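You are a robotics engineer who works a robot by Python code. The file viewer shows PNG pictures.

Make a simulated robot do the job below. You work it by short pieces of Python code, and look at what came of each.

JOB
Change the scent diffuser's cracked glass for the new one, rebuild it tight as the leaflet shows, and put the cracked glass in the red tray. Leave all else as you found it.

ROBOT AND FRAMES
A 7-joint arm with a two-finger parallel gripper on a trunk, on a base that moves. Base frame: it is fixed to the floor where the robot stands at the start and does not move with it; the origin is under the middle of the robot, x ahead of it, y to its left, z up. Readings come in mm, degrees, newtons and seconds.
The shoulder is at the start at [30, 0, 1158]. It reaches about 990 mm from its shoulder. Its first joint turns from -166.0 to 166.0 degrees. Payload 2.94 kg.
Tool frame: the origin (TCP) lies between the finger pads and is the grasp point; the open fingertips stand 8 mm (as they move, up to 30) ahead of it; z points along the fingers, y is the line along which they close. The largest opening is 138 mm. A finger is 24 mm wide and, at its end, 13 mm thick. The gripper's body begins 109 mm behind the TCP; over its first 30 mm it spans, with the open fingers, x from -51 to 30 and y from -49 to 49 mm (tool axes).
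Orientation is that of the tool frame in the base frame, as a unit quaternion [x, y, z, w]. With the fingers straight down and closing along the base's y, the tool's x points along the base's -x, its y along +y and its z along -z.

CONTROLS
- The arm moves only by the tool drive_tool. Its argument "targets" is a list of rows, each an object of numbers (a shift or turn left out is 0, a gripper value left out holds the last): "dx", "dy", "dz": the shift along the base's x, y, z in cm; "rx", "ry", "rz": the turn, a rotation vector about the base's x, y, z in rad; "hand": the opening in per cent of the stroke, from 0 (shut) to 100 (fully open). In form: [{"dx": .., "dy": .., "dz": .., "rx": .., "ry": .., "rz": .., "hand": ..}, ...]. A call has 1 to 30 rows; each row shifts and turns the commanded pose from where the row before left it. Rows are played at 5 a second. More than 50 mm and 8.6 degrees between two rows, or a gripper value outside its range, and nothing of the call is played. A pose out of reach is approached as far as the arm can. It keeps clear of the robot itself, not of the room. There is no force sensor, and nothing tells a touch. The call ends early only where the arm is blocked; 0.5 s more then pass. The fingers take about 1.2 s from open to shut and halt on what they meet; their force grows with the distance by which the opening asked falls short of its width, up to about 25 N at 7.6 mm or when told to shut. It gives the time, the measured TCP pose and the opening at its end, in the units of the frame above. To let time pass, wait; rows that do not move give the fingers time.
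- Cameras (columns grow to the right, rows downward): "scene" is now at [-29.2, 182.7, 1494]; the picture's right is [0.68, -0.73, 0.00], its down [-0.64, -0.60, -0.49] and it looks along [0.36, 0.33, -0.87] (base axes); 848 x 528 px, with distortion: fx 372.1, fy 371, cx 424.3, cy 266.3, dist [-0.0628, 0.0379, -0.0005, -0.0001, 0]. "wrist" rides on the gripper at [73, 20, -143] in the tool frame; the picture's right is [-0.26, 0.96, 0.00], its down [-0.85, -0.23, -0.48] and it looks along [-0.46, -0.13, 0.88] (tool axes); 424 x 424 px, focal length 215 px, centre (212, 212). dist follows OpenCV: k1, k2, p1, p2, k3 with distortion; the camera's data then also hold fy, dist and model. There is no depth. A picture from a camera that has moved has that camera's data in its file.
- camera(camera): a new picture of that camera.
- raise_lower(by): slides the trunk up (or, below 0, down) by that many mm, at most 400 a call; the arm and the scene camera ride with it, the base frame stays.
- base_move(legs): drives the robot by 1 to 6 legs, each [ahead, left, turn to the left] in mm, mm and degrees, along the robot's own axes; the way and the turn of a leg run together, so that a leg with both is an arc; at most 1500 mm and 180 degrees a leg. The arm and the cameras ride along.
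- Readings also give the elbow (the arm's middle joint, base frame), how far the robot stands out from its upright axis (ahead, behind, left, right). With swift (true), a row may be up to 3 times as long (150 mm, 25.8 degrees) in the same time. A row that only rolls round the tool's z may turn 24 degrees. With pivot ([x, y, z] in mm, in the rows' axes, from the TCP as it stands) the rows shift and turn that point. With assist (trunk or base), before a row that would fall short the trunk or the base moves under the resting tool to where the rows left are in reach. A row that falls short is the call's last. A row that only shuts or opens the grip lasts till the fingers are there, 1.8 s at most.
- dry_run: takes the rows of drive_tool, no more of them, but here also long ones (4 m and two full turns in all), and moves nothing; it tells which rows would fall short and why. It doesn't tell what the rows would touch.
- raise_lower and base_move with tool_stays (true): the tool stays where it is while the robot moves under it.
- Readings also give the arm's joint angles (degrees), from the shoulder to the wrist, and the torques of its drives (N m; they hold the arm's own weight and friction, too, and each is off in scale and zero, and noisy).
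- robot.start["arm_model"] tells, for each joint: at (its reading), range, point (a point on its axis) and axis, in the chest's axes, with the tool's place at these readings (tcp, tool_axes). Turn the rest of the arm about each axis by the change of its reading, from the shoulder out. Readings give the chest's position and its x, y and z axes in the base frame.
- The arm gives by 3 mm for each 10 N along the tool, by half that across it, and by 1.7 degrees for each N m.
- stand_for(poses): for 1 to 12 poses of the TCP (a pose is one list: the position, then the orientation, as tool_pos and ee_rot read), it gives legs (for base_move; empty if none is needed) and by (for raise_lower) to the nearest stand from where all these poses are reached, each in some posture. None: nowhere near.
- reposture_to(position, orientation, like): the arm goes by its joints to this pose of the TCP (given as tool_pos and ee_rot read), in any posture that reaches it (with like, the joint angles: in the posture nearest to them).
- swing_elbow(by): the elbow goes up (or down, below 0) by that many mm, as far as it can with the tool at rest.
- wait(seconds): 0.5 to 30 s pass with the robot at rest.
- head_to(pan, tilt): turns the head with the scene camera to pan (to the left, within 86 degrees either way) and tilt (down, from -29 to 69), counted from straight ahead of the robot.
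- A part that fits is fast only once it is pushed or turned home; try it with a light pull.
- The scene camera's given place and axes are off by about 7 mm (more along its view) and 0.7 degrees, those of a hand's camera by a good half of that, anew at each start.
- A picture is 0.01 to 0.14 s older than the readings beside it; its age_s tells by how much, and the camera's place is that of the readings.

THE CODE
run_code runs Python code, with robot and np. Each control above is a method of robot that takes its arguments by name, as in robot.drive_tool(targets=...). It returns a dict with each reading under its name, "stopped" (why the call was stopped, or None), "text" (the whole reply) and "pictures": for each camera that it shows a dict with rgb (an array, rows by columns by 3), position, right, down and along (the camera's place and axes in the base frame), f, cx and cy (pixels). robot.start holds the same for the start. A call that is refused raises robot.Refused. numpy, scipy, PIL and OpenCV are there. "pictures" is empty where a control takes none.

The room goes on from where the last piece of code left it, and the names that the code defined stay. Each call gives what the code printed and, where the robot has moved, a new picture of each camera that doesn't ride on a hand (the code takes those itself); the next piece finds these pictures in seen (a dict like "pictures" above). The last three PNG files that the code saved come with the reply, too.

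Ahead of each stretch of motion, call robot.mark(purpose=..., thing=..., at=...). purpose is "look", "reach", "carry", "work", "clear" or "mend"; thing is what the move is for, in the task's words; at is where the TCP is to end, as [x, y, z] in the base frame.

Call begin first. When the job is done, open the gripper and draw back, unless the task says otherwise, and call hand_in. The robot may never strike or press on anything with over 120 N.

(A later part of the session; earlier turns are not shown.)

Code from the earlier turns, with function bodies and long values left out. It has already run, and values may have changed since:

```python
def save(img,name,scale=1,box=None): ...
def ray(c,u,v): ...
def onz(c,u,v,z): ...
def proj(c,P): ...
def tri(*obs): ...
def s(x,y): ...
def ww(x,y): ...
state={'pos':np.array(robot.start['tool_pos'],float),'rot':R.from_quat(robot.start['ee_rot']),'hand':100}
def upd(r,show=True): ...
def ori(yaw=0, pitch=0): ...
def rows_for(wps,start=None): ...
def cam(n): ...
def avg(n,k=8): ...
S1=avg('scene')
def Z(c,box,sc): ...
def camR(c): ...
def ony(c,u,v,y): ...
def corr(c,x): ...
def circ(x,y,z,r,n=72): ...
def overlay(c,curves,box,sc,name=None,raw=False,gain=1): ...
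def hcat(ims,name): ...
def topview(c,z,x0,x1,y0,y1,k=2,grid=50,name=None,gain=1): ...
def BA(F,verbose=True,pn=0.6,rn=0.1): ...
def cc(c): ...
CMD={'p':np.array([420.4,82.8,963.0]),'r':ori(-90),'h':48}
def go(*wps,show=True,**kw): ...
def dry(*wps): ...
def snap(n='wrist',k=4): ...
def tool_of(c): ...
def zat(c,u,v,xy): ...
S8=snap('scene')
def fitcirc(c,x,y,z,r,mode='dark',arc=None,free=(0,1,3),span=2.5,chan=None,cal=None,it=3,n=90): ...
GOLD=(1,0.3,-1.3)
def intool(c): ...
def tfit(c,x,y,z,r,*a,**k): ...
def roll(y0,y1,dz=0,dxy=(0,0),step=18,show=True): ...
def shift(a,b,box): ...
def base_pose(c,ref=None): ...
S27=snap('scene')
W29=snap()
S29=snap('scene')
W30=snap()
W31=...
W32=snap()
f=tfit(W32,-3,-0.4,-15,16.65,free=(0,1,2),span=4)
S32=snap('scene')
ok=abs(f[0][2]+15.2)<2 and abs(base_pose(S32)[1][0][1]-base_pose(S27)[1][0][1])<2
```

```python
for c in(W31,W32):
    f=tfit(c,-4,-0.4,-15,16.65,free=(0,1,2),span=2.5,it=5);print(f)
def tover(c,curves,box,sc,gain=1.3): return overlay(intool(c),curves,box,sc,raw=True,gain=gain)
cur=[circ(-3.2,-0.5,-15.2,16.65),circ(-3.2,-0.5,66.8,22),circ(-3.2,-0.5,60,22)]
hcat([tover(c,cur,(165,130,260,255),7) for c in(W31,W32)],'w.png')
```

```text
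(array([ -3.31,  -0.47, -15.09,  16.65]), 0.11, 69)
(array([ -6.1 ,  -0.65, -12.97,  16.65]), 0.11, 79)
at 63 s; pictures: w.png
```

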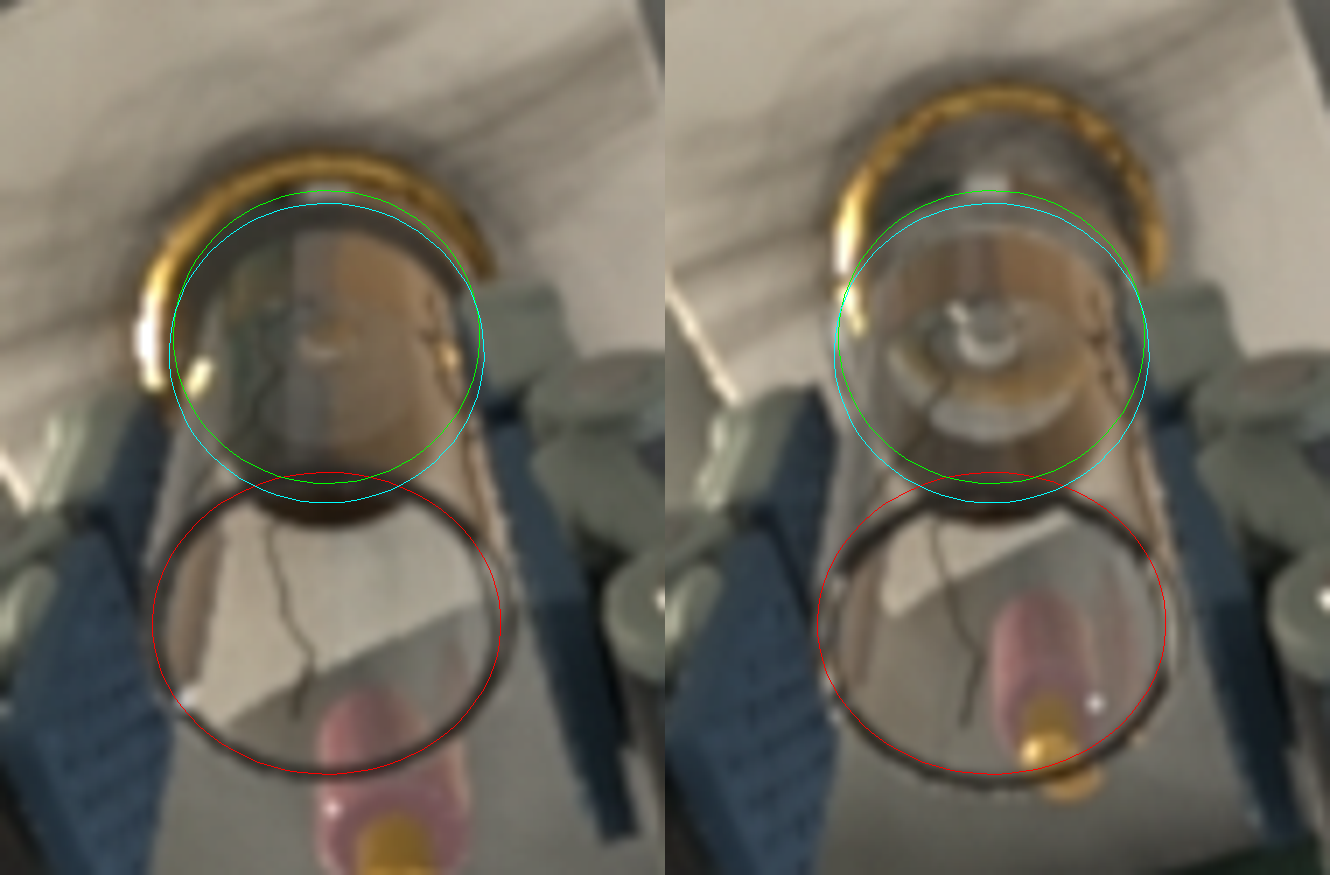

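```python
r=go(dict(p=[425,110,922]),dict(p=[470,280,925],v=45),dict(p=[497,390,915]),dict(p=[503,421,885]),dict(p=[503,422,852],v=20))
W33=snap();S33=snap('scene')
print(tfit(W33,-5,-0.4,-14,16.65,free=(0,1,2),span=2.5,it=5))
save(W33['rgb'],'w2.png',2.5)
overlay(S33,[],(320,260,560,430),5,'c.png')
```

```text
t 65.8 pos [505.3, 420.7, 853.0] x [-0.001 -1.    -0.006] z [ 0.     0.006 -1.   ] gap 35.5 stopped None
   q [-21.1, 67.4, 40.6, 65.4, -43.0, 61.1, -26.6] tau [0.38, -22.03, 5.19, -4.87, 0.13, -0.14, -0.04]
   cmd [503. 422. 852.] err [ 2.3 -1.3  1. ] [ 0.3 -0.  -0.1]
cam in tool [  71.8   19.  -142.7] in cmd [  73.9   16.8 -143.3]
(array([ -5.68,  -0.46, -13.7 ,  16.65]), 0.12, 80)
at 66 s; pictures: scene, w2.png, c.png
```

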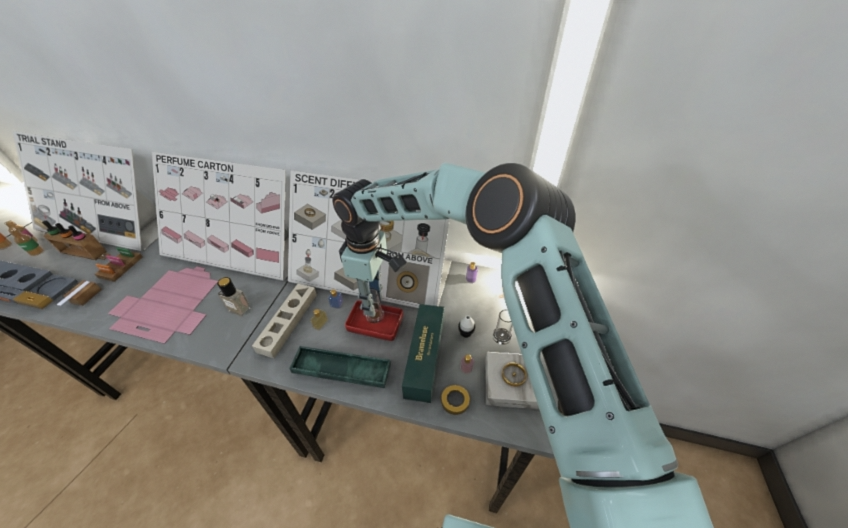

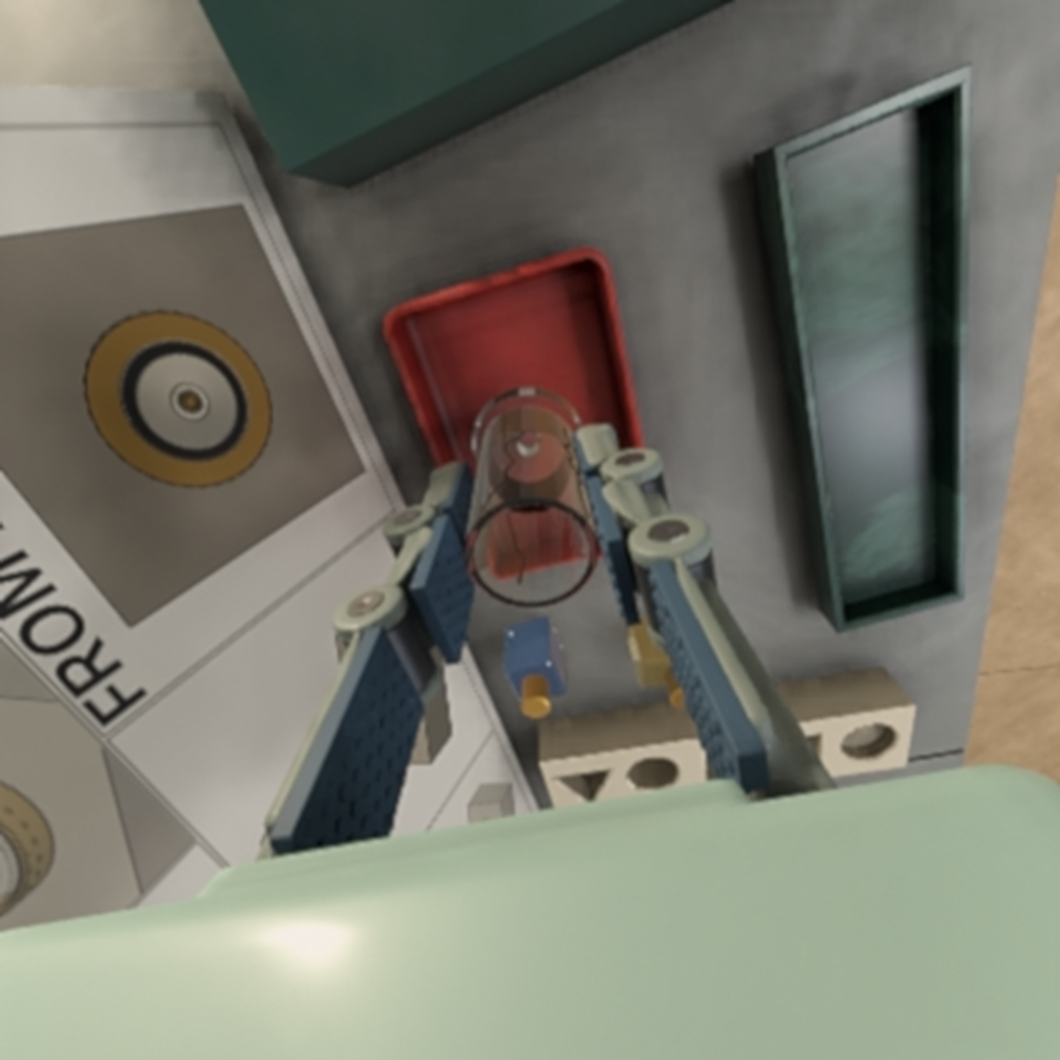

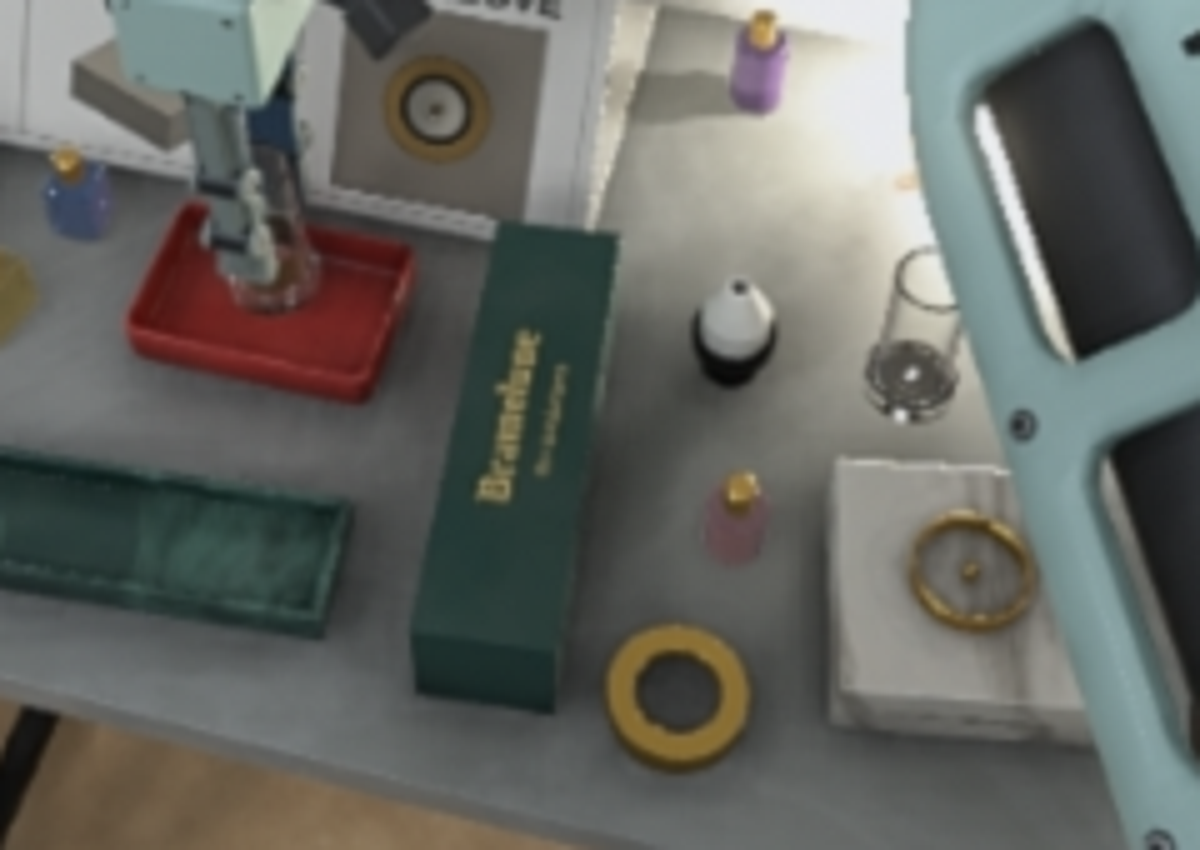

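```python
t0=state['last']['joint torques']
r=go(dict(p=[503,422,838],v=14),dict(p=[503,422,830.5],v=4))
W34=snap();print(tfit(W34,-5,-0.4,-14,16.65,free=(0,1,2),span=2.5,it=5))
hcat([overlay(c,[],(145,90,280,260),4,gain=1.3) for c in(W33,W34)],'w.png')
```

```text
t 66.6 pos [506.4, 421.5, 830.4] x [ 0.    -1.    -0.006] z [ 0.     0.006 -1.   ] gap 35.5 stopped None
   q [-21.7, 69.5, 39.6, 64.6, -43.5, 59.6, -26.7] tau [0.53, -22.31, 5.19, -4.65, 0.09, -0.09, -0.13]
   cmd [503.  422.  830.5] err [ 3.4 -0.5 -0.1] [ 0.3 -0.   0. ]
cam in tool [  72.7   19.7 -143. ] in cmd [  74.    16.3 -142.5]
(array([ -5.81,  -0.46, -13.41,  16.65]), 0.13, 80)
at 67 s; pictures: scene, w.png
```

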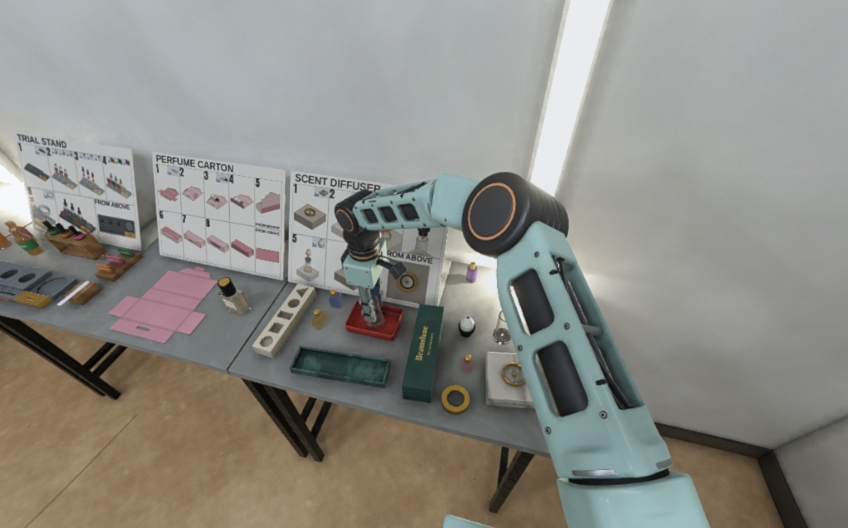

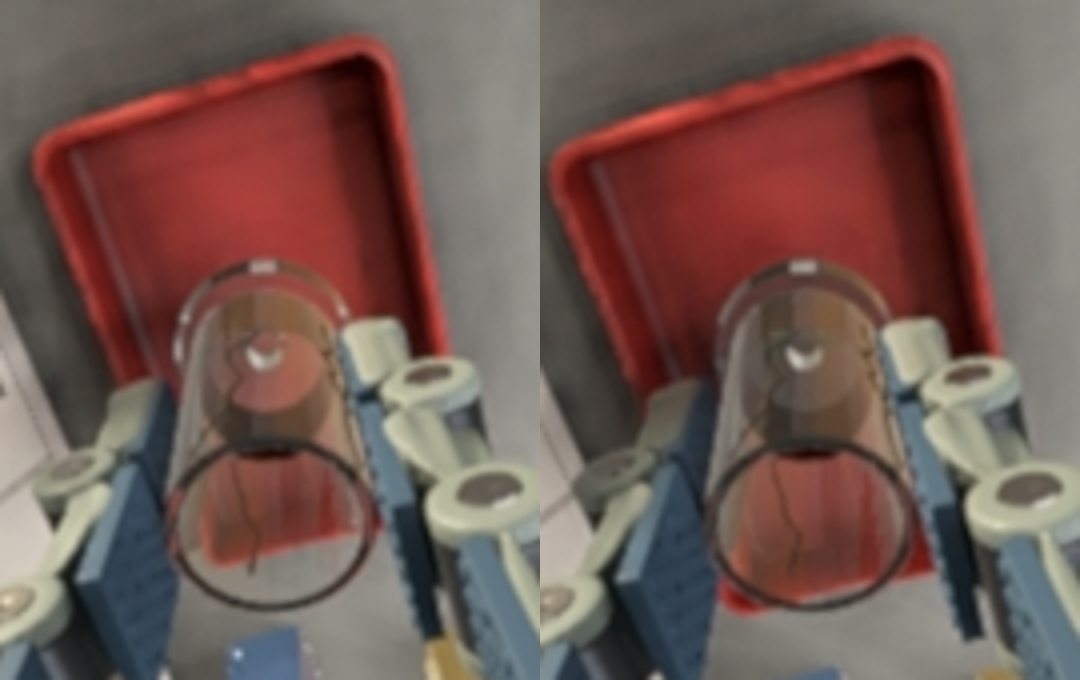

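```python
r=go(dict(p=[503,422,828]))
W35=snap();print(tfit(W35,-5,-0.4,-14,16.65,free=(0,1,2),span=2.5,it=5))
```

```text
t 67.2 pos [505.5, 421.2, 830.0] x [-0.001 -1.    -0.007] z [ 0.001  0.007 -1.   ] gap 35.5 stopped None
   q [-21.6, 69.6, 39.5, 64.7, -43.5, 59.3, -26.6] tau [-0.74, -19.57, 4.64, -4.63, 0.12, -0.21, -0.1]
   cmd [503. 422. 828.] err [ 2.5 -0.8  2. ] [ 0.4 -0.1 -0.1]
cam in tool [  71.6   18.7 -144.1] in cmd [  73.4   16.5 -145.6]
(array([ -3.67,  -0.47, -14.79,  16.65]), 0.11, 72)
at 67 s; pictures: scene
```

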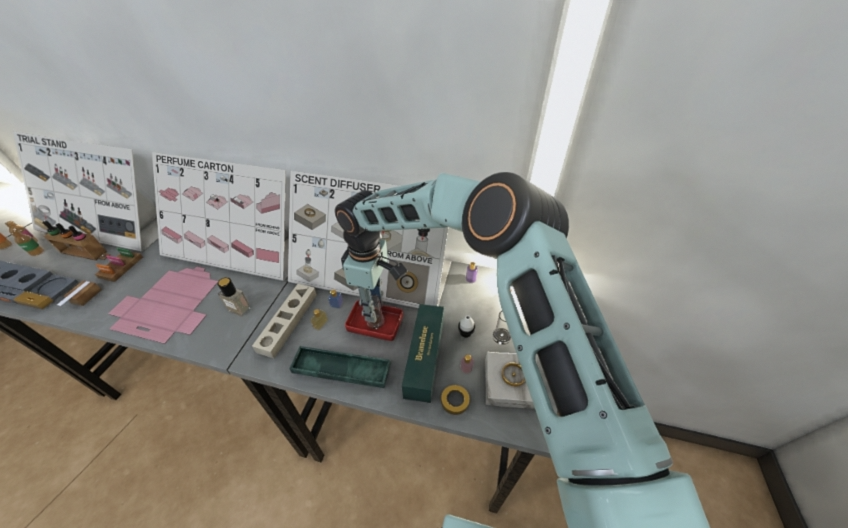

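```python
robot.mark(purpose='clear',thing="cracked glass",at=[503,422,895])
r=go(dict(p=[503,422,829.5],h=26),dict(h=40),dict(p=[503,422,890],h=42,v=32),show=False)
robot.mark(purpose='reach',thing="new glass",at=[540,112,828])
r=go(dict(p=[510,370,905]),dict(p=[533,150,900],v=46),dict(p=[537.6,112,886]))
W36=snap();S36=snap('scene')
f=fitcirc(W36,540,112,843.4,16.65,free=(0,1),span=4);print('rim in base',f)
print('rim in tool',tfit(W36,-2,0,42,16.65,free=(0,1),span=4),tfit(W36,-2,0,42,16.65,free=(0,1,2),span=4))
overlay(W36,[circ(*f[0])],(110,80,400,290),4,'w.png')
overlay(S36,[],(320,260,560,430),5,'c.png')
```

```text
t 71.1 pos [540.0, 112.6, 886.1] x [-0.003 -1.    -0.006] z [-0.003  0.006 -1.   ] gap 57.9 stopped None
   q [17.3, 50.6, 41.9, 96.9, -42.0, 49.6, -47.2] tau [-0.05, -17.2, 4.57, -4.69, 0.0, 0.09, -0.06]
   cmd [537.6 112.  886. ] err [2.4 0.6 0.1] [ 0.3  0.2 -0.2]
cam in tool [  73.1   21.4 -143.4] in cmd [  73.2   18.8 -143.1]
rim in base (array([538.96, 112.81, 843.4 ,  16.65]), 0.18, 90)
rim in tool (array([ 0.32, -0.77, 42.  , 16.65]), 0.21, 90) (array([-1.06, -1.19, 45.24, 16.65]), 0.01, 90)
at 71 s; pictures: scene, w.png, c.png
```

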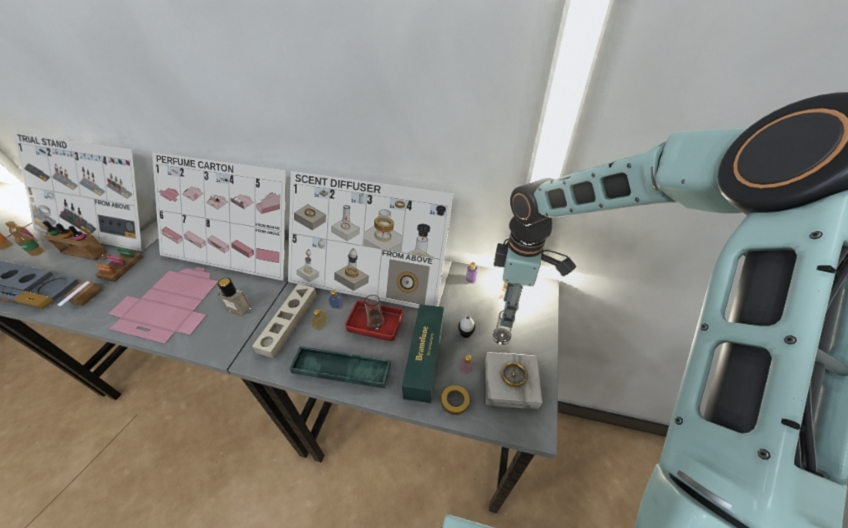

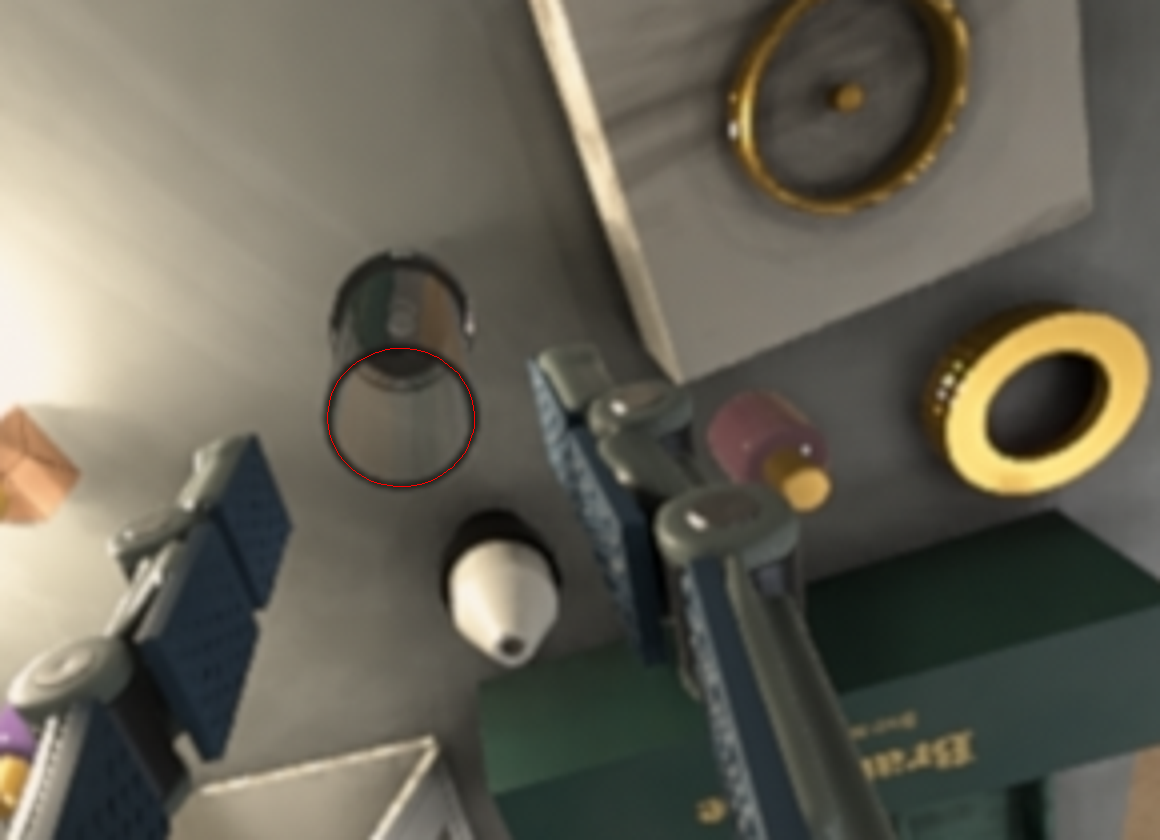

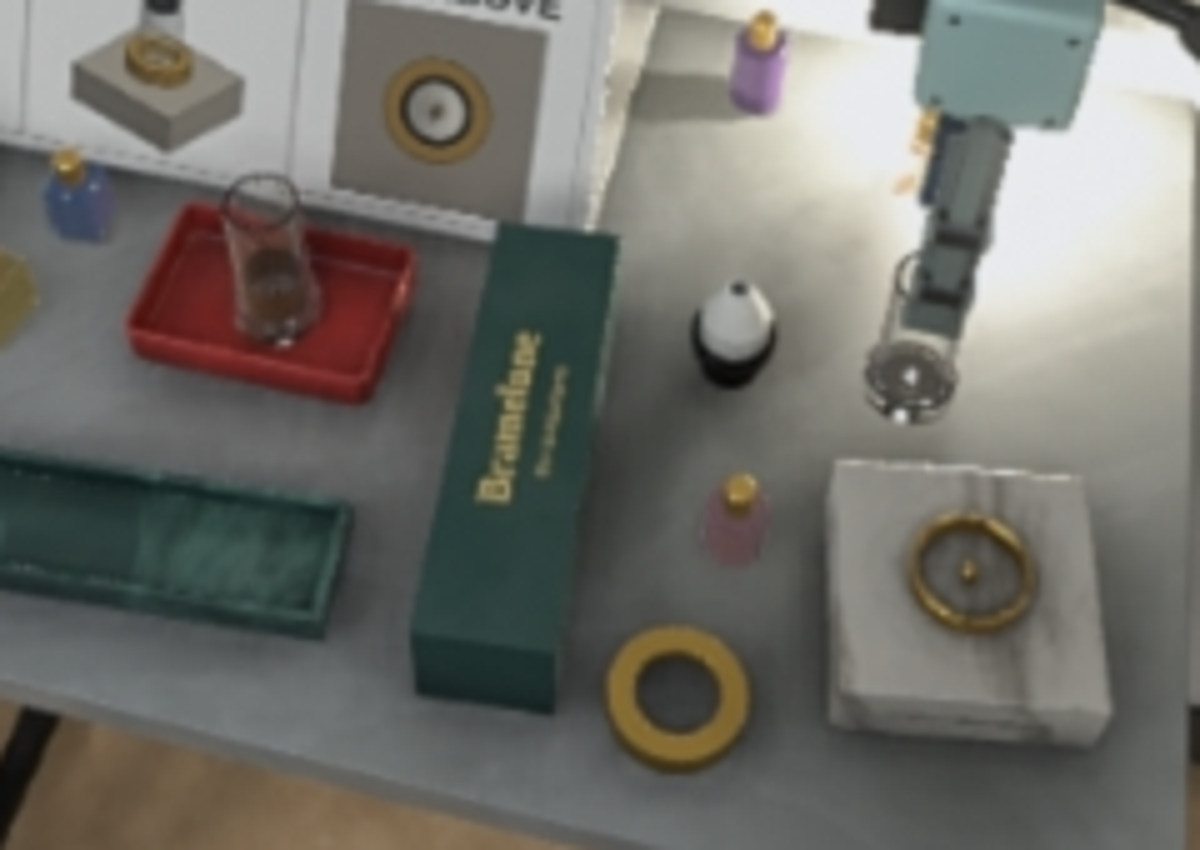

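```python
r=go(dict(p=[538.0,112,860],v=26),dict(p=[538.0,112,828.5],h=34,v=16))
W37=snap();f=tfit(W37,-2,-0.4,-14,16.65,free=(0,1,2),span=4);print('rim in tool',f)
if abs(f[0][1]+0.4)<2.0 and abs(f[0][0]+2)<2:
    r=go(dict(h=20),dict(n=1))
    W38=snap();f=tfit(W38,-2,-0.4,-14,16.65,free=(0,1,2),span=2.5);print('rim in tool',f)
    hcat([overlay(c,[],(165,130,260,255),7,gain=1.3) for c in(W37,W38)],'w.png')
else: overlay(W37,[],(145,125,280,270),4,'w.png',gain=1.3)
```

```text
t 72.3 pos [542.3, 113.4, 831.1] x [-0.003 -1.    -0.003] z [-0.006  0.003 -1.   ] gap 47.0 stopped None
   q [15.0, 56.9, 38.6, 95.4, -46.7, 45.4, -44.5] tau [0.03, -18.22, 4.98, -3.57, 0.09, -0.14, -0.05]
   cmd [538.  112.  828.5] err [4.3 1.4 2.6] [ 0.2  0.3 -0.2]
cam in tool [  73.8   20.4 -142.5] in cmd [  72.7   15.5 -145. ]
rim in tool (array([ -2.07,   1.61, -11.1 ,  16.65]), 0.01, 84)
at 72 s; pictures: scene, w.png
```

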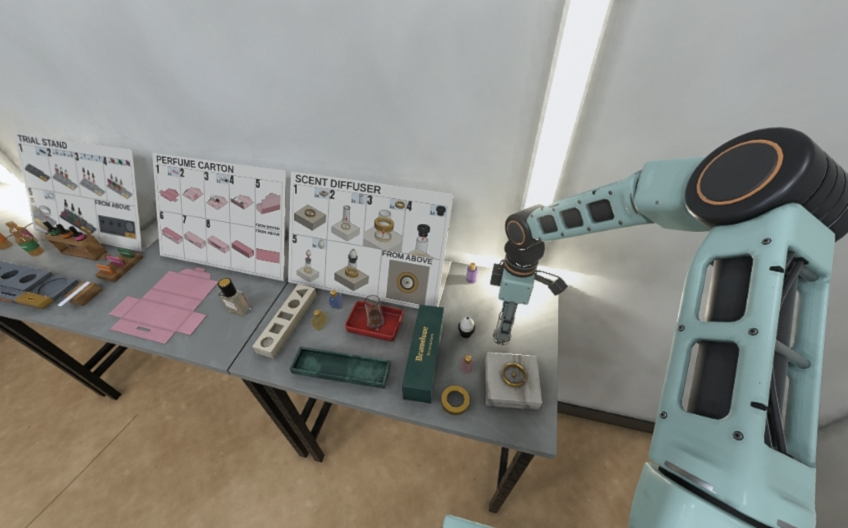

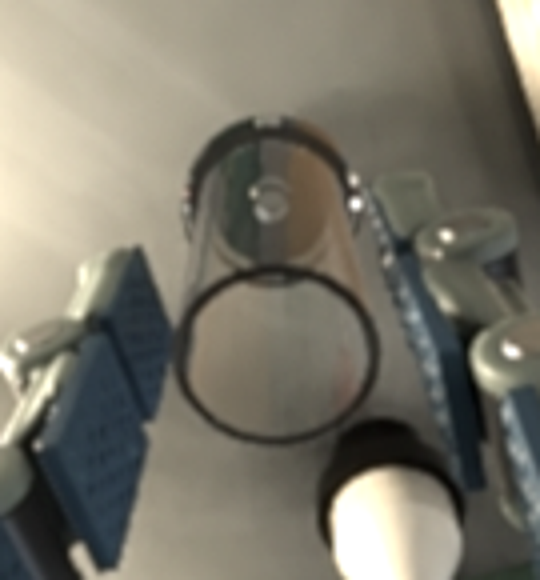

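```python
r=go(dict(p=CMD['p']+[-1.8,0,-2.5],h=31),dict(h=20),dict(n=1))
W38=snap();f=tfit(W38,-2,-0.4,-14,16.65,free=(0,1,2),span=3);print('rim in tool',f)
robot.mark(purpose='carry',thing="new glass",at=[423,80,865])
r=go(dict(p=CMD['p']+[0,0,15],v=8),dict(p=[533,111,885],v=30),dict(p=[500,101,903]),dict(p=[440,85,900]),dict(p=[420.3,79.6,886],v=20))
W39=snap();S39=snap('scene');f=tfit(W39,-2,-0.4,-14,16.65,free=(0,1,2),span=3);print('rim in tool',f)
hcat([overlay(c,[],(165,125,260,255),7,gain=1.3) for c in(W38,W39)],'w.png')
overlay(S39,[],(470,320,560,420),9,'c.png')
```

```text
t 73.2 pos [538.8, 113.1, 828.4] x [-0.003 -1.    -0.006] z [-0.006  0.006 -1.   ] gap 36.0 stopped None
   q [14.9, 56.8, 38.3, 96.1, -47.0, 44.6, -44.0] tau [0.09, -17.36, 4.64, -3.18, 0.14, 0.15, -0.1]
   cmd [536.2 112.  826. ] err [2.6 1.1 2.4] [ 0.3  0.3 -0.2]
cam in tool [  72.7   18.7 -143.8] in cmd [  72.4   15.5 -145.9]
rim in tool (array([ -1.86,  -0.02, -13.41,  16.65]), 0.13, 80)
t 75.5 pos [423.3, 82.8, 885.6] x [-0.003 -1.    -0.003] z [-0.006  0.003 -1.   ] gap 36.0 stopped None
   q [24.4, 38.1, 42.7, 122.3, -44.2, 36.5, -40.1] tau [0.35, -13.59, 4.16, -3.37, 0.18, 0.0, -0.14]
   cmd [420.3  79.6 886. ] err [ 3.   3.2 -0.4] [ 0.2  0.3 -0.2]
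cam in tool [  72.    18.5 -141.7] in cmd [  69.1   14.9 -141.2]
rim in tool (array([ -1.94,  -0.13, -13.24,  16.65]), 0.01, 82)
at 75 s; pictures: scene, w.png, c.png
```

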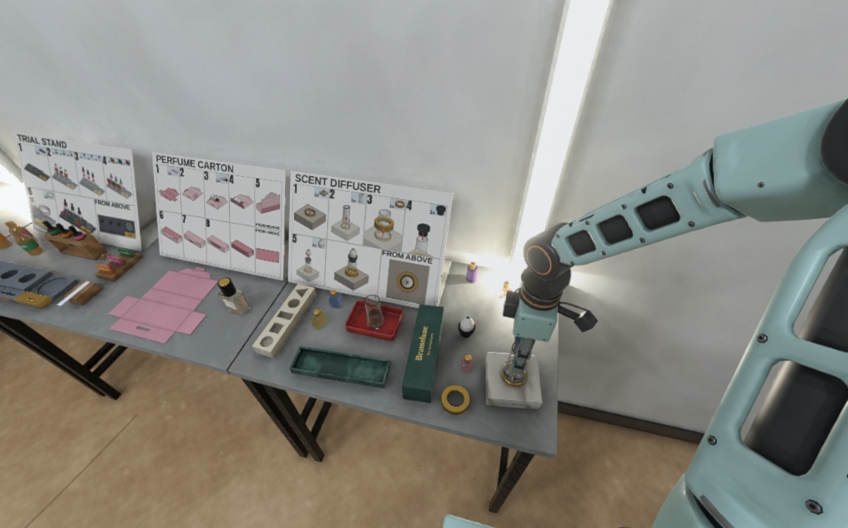

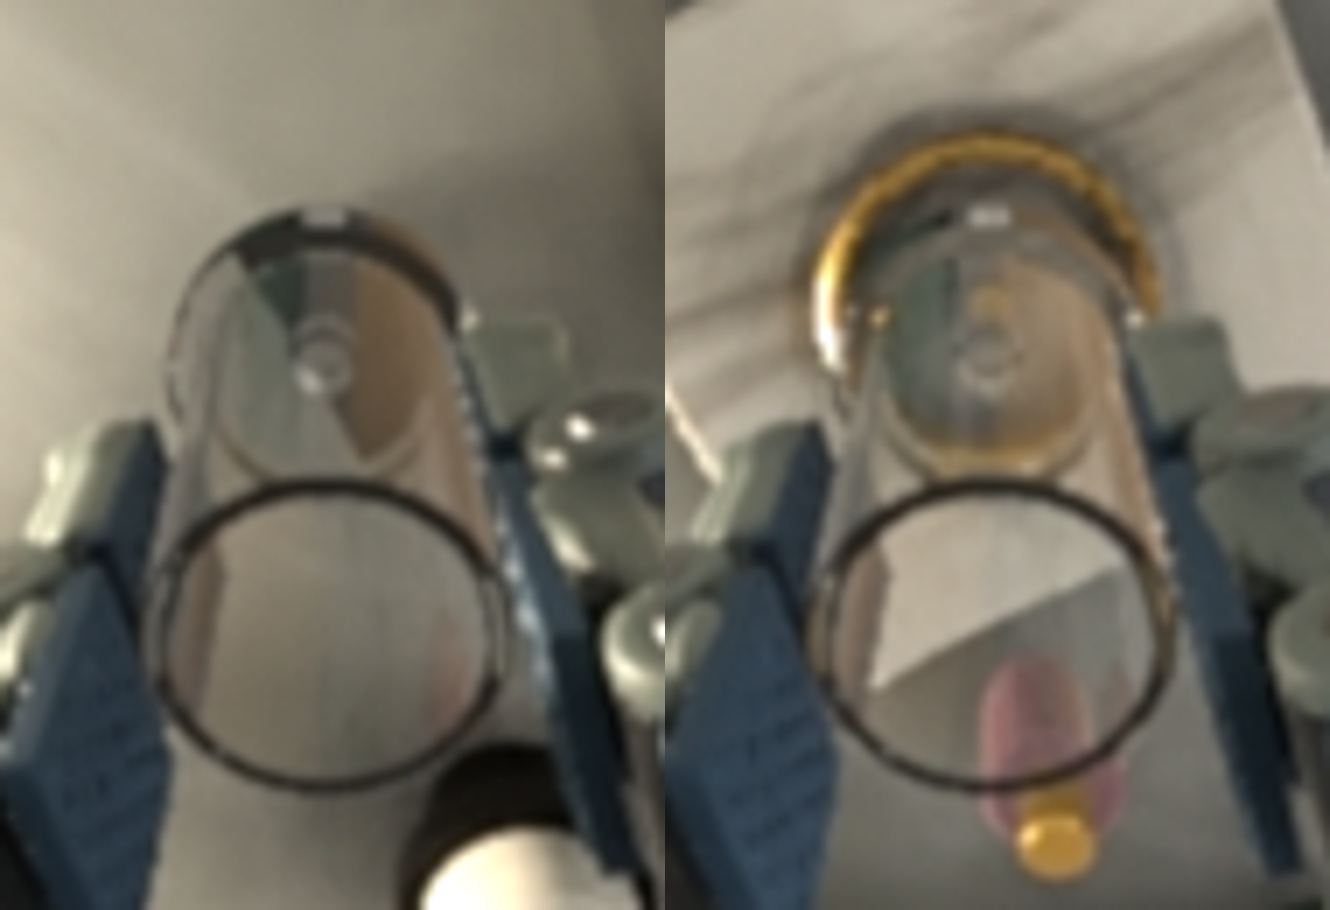

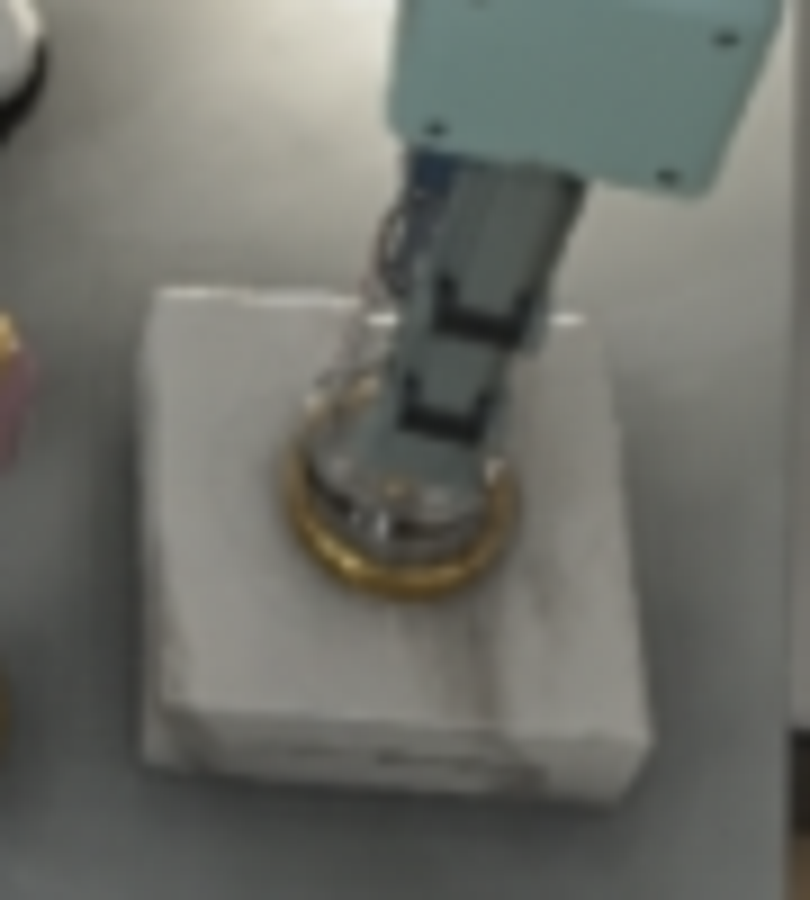

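```python
arc=[(-80,80)]
for c,z in((W30,59.5),(W31,59.8),(W32,94.3),(W39,80.8)):
    print(tfit(c,-3,0,z,24.3,'bright',chan=GOLD,arc=arc,span=4,free=(0,1,3)),tfit(c,-3,0,z,24.3,'bright',chan=GOLD,arc=arc,span=4,free=(0,1)))
fs=tfit(W39,-2,0,80.8,24.3,'bright',chan=GOLD,arc=arc,span=4,free=(0,1))[0]
cur=[circ(-1.9,-0.1,-13.3,16.65),circ(-1.9,-0.1,67.5,22),circ(*fs),[[fs[0],fs[1],82]]]
cur0=[circ(-3.3,0.2,-15.5,16.65),circ(-3.3,0.2,65.3,22),circ(-3.3,0.2,59.5,24.3)]
hcat([tover(W30,cur0,(175,130,250,215),9),tover(W39,cur,(175,130,250,215),9)],'w.png')
```

```text
(array([ 0.57,  0.32, 59.5 , 22.98]), 0.17, 40) (array([-0.93,  0.29, 59.5 , 24.3 ]), 0.17, 40)
(array([ 1.13,  0.54, 59.8 , 22.54]), 0.04, 40) (array([-0.86,  0.27, 59.8 , 24.3 ]), 0.19, 40)
(array([ 1.85,  2.63, 94.3 , 23.57]), 0.05, 40) (array([ 1.03,  2.52, 94.3 , 24.3 ]), 0.18, 40)
(array([ 2.89,  0.73, 80.8 , 23.6 ]), 0.1, 40) (array([ 2.02,  0.63, 80.8 , 24.3 ]), 0.06, 40)
at 75 s; pictures: w.png
```

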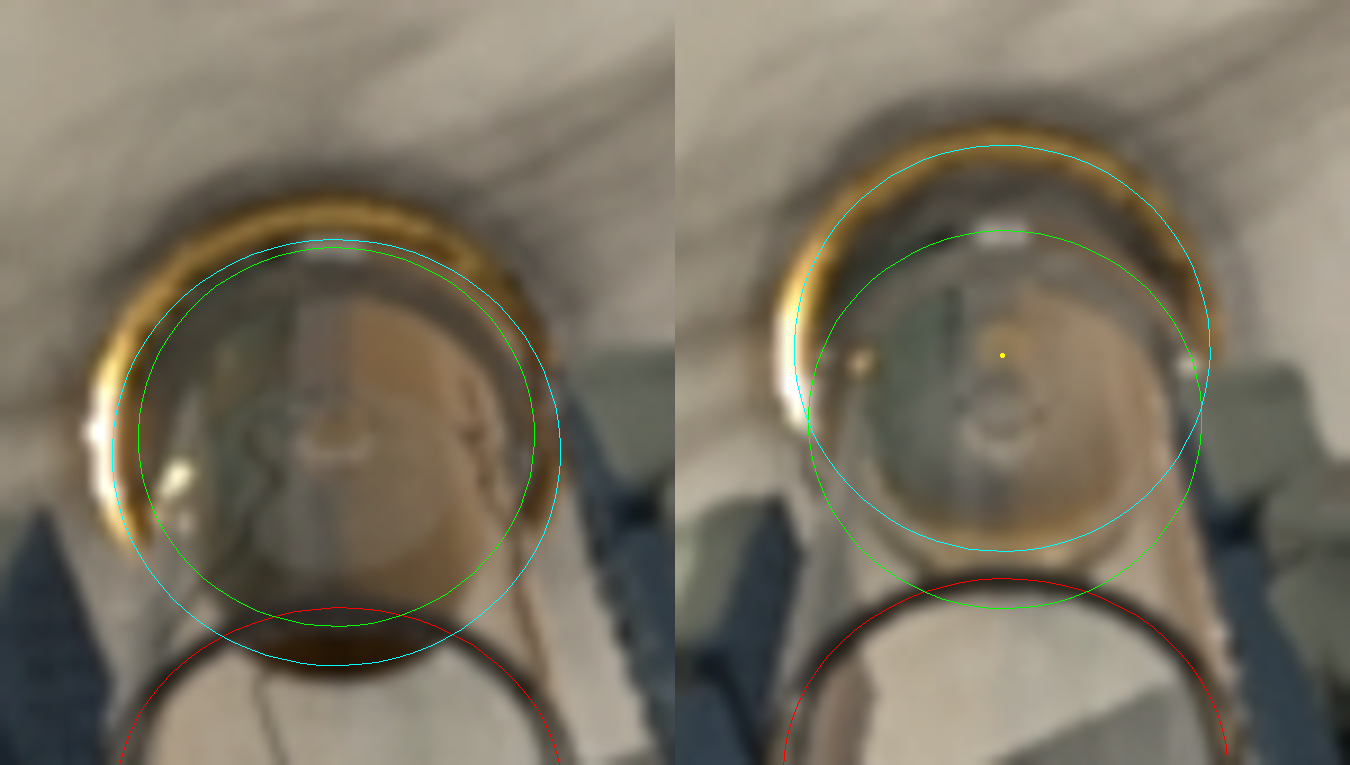

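```python
r=go(dict(p=CMD['p']+[-1.1,-1.6,-9],v=5))
W40=snap();f=tfit(W40,-2,-0.4,-14,16.65,free=(0,1,2),span=3);print('rim in tool',f)
fs=tfit(W40,0,0,71.8,24.3,'bright',chan=GOLD,arc=arc,span=4,free=(0,1));print(fs);fs=fs[0]
cur=[circ(-1.45,-0.6,67.5,22),circ(*fs)]
hcat([tover(W30,[],(175,130,250,215),9),tover(W40,cur,(175,130,250,215),9)],'w.png')
```

```text
t 76.3 pos [422.4, 78.2, 877.4] x [-0.004 -1.    -0.001] z [-0.004  0.001 -1.   ] gap 36.0 stopped None
   q [23.8, 39.0, 41.4, 122.6, -45.4, 35.3, -39.5] tau [-0.39, -12.99, 3.6, -3.59, 0.11, 0.07, -0.15]
   cmd [419.2  78.  877. ] err [3.2 0.2 0.4] [ 0.1  0.2 -0.2]
cam in tool [  71.8   20.  -141.9] in cmd [  71.7   16.5 -142.3]
rim in tool (array([ -1.96,  -0.11, -13.2 ,  16.65]), 0.01, 79)
(array([-1.6 , -0.95, 71.8 , 24.3 ]), 0.18, 40)
at 76 s; pictures: scene, w.png
```

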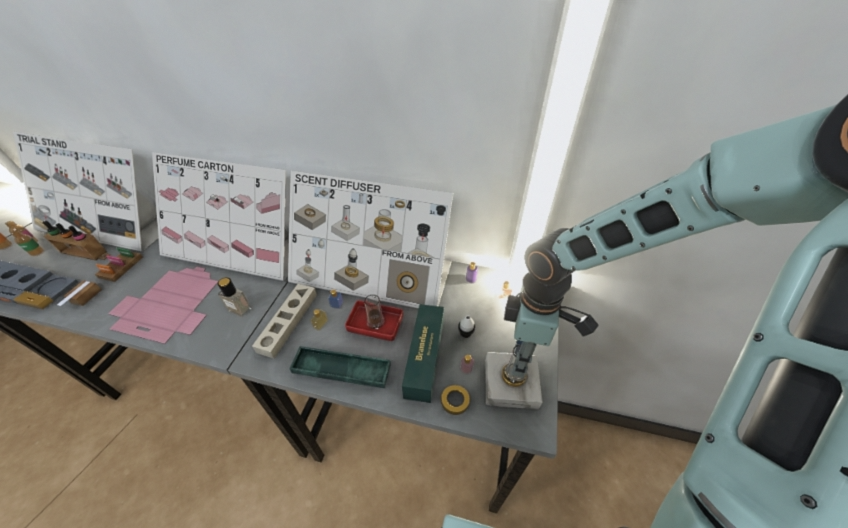

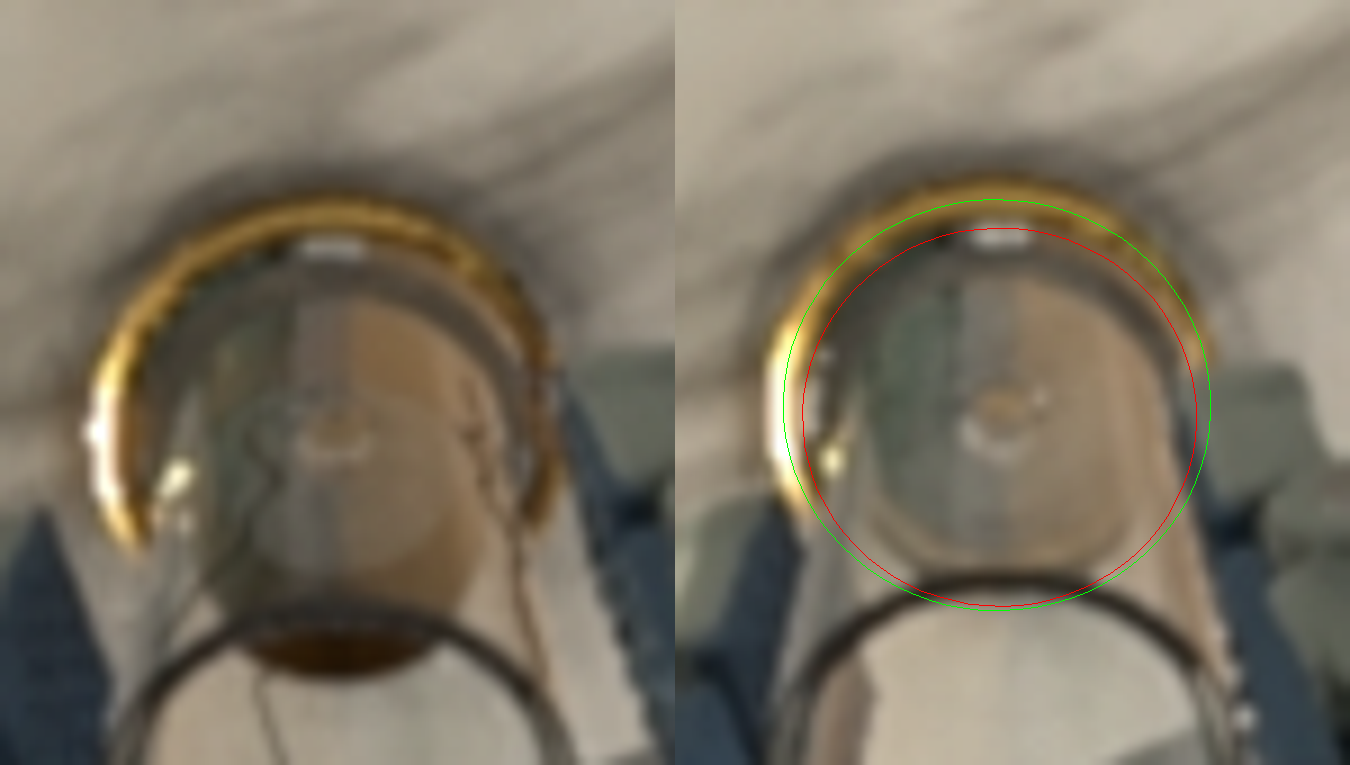

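```python
r=go(dict(p=CMD['p']+[0.4,1.7,-1.5]),dict(p=CMD['p']+[0.4,1.7,-6.5],v=2.5))
W41=snap();f=tfit(W41,-2,-0.4,-14,16.65,free=(0,1,2),span=3);print('rim in tool',f)
fs=tfit(W41,0,0,65.3,24.3,'bright',chan=GOLD,arc=arc,span=4,free=(0,1));print(fs);fs=fs[0]
hcat([tover(W30,[],(175,130,250,215),9),tover(W41,[],(175,130,250,215),9)],'w.png')
```

```text
t 77.2 pos [422.2, 80.9, 870.4] x [-0.003 -1.     0.   ] z [-0.003  0.    -1.   ] gap 35.4 stopped None
   q [22.4, 39.6, 40.2, 122.5, -46.5, 34.6, -38.2] tau [0.2, -12.4, 4.82, -3.04, 0.52, -0.37, -0.14]
   cmd [419.6  79.7 870.5] err [ 2.6  1.2 -0.1] [ 0.   0.2 -0.2]
cam in tool [  72.5   19.7 -141.7] in cmd [  71.2   16.9 -141.7]
rim in tool (array([ -2.05,  -0.14, -13.16,  16.65]), 0.14, 80)
(array([ 0.26, -0.62, 65.3 , 24.3 ]), 0.2, 40)
at 77 s; pictures: scene, w.png
```

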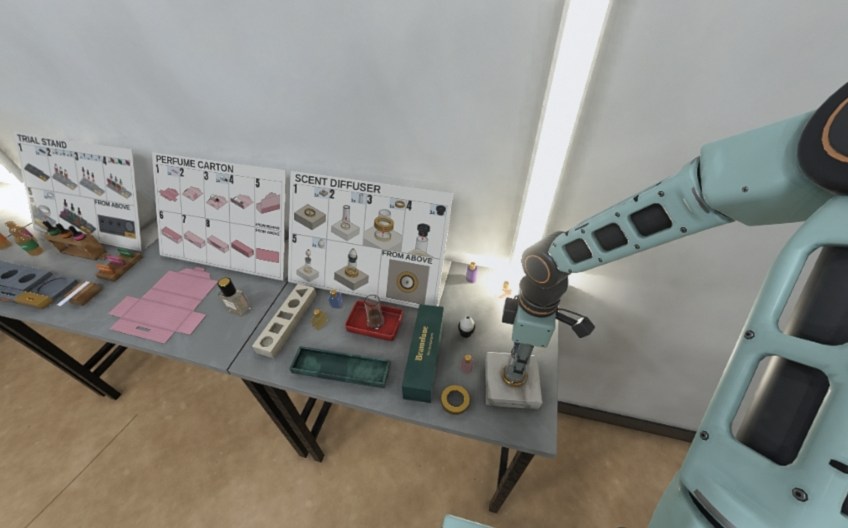

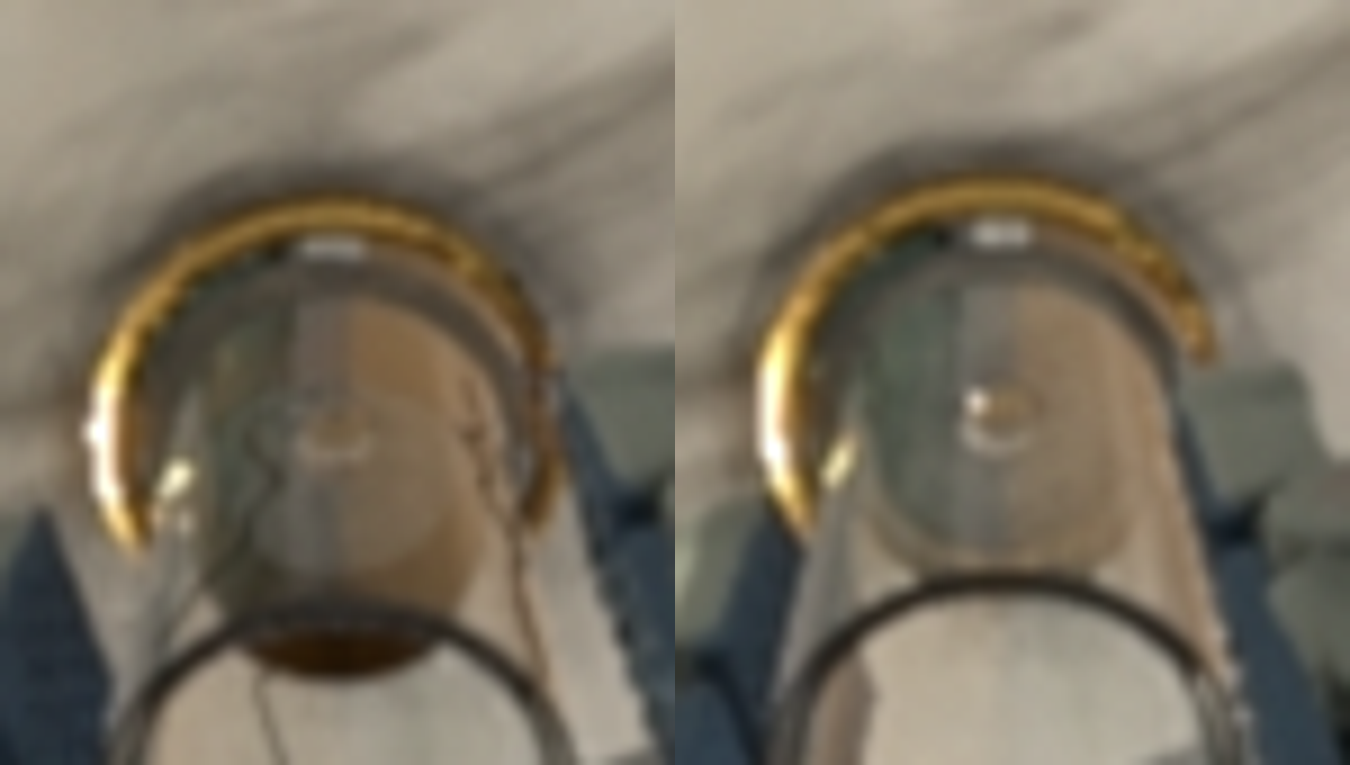

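```python
robot.mark(purpose='work',thing="new glass",at=[423,80,866])
r=go(dict(p=CMD['p']+[0,0,-7],v=2.5))
W42=snap();S42=snap('scene');f=tfit(W42,-2,-0.4,-14,16.65,free=(0,1,2),span=3);print('rim in tool',f,'rim z',state['pos'][2]-f[0][2])
fs=tfit(W42,0,0,f[0][2]+75,24.3,'bright',chan=GOLD,arc=arc,span=4,free=(0,1));print(fs)
print(base_pose(S42))
hcat([tover(W31,[],(175,130,250,215),9),tover(W42,[],(175,130,250,215),9)],'w.png')
```

```text
t 78.0 pos [421.2, 79.9, 866.7] x [-0.003 -1.    -0.003] z [-0.003  0.003 -1.   ] gap 36.0 stopped None
   q [22.2, 40.1, 39.7, 122.5, -46.9, 34.1, -38.0] tau [-0.71, -10.05, 2.9, -2.29, 0.08, -0.56, -0.11]
   cmd [419.6  79.7 863.5] err [1.6 0.2 3.2] [ 0.2  0.2 -0.2]
cam in tool [  71.6   18.3 -143. ] in cmd [  71.8   16.5 -146. ]
rim in tool (array([ -1.93,  -0.27, -13.04,  16.65]), 0.14, 80) rim z 879.74
(array([-0.2 , -0.93, 61.96, 24.3 ]), 0.21, 40)
((array([3.45, 2.07]), 0.98), (array([ 4.29, -3.64]), 0.97), (array([ 0.02, -0.21]), 0.968))
at 78 s; pictures: scene, w.png
```

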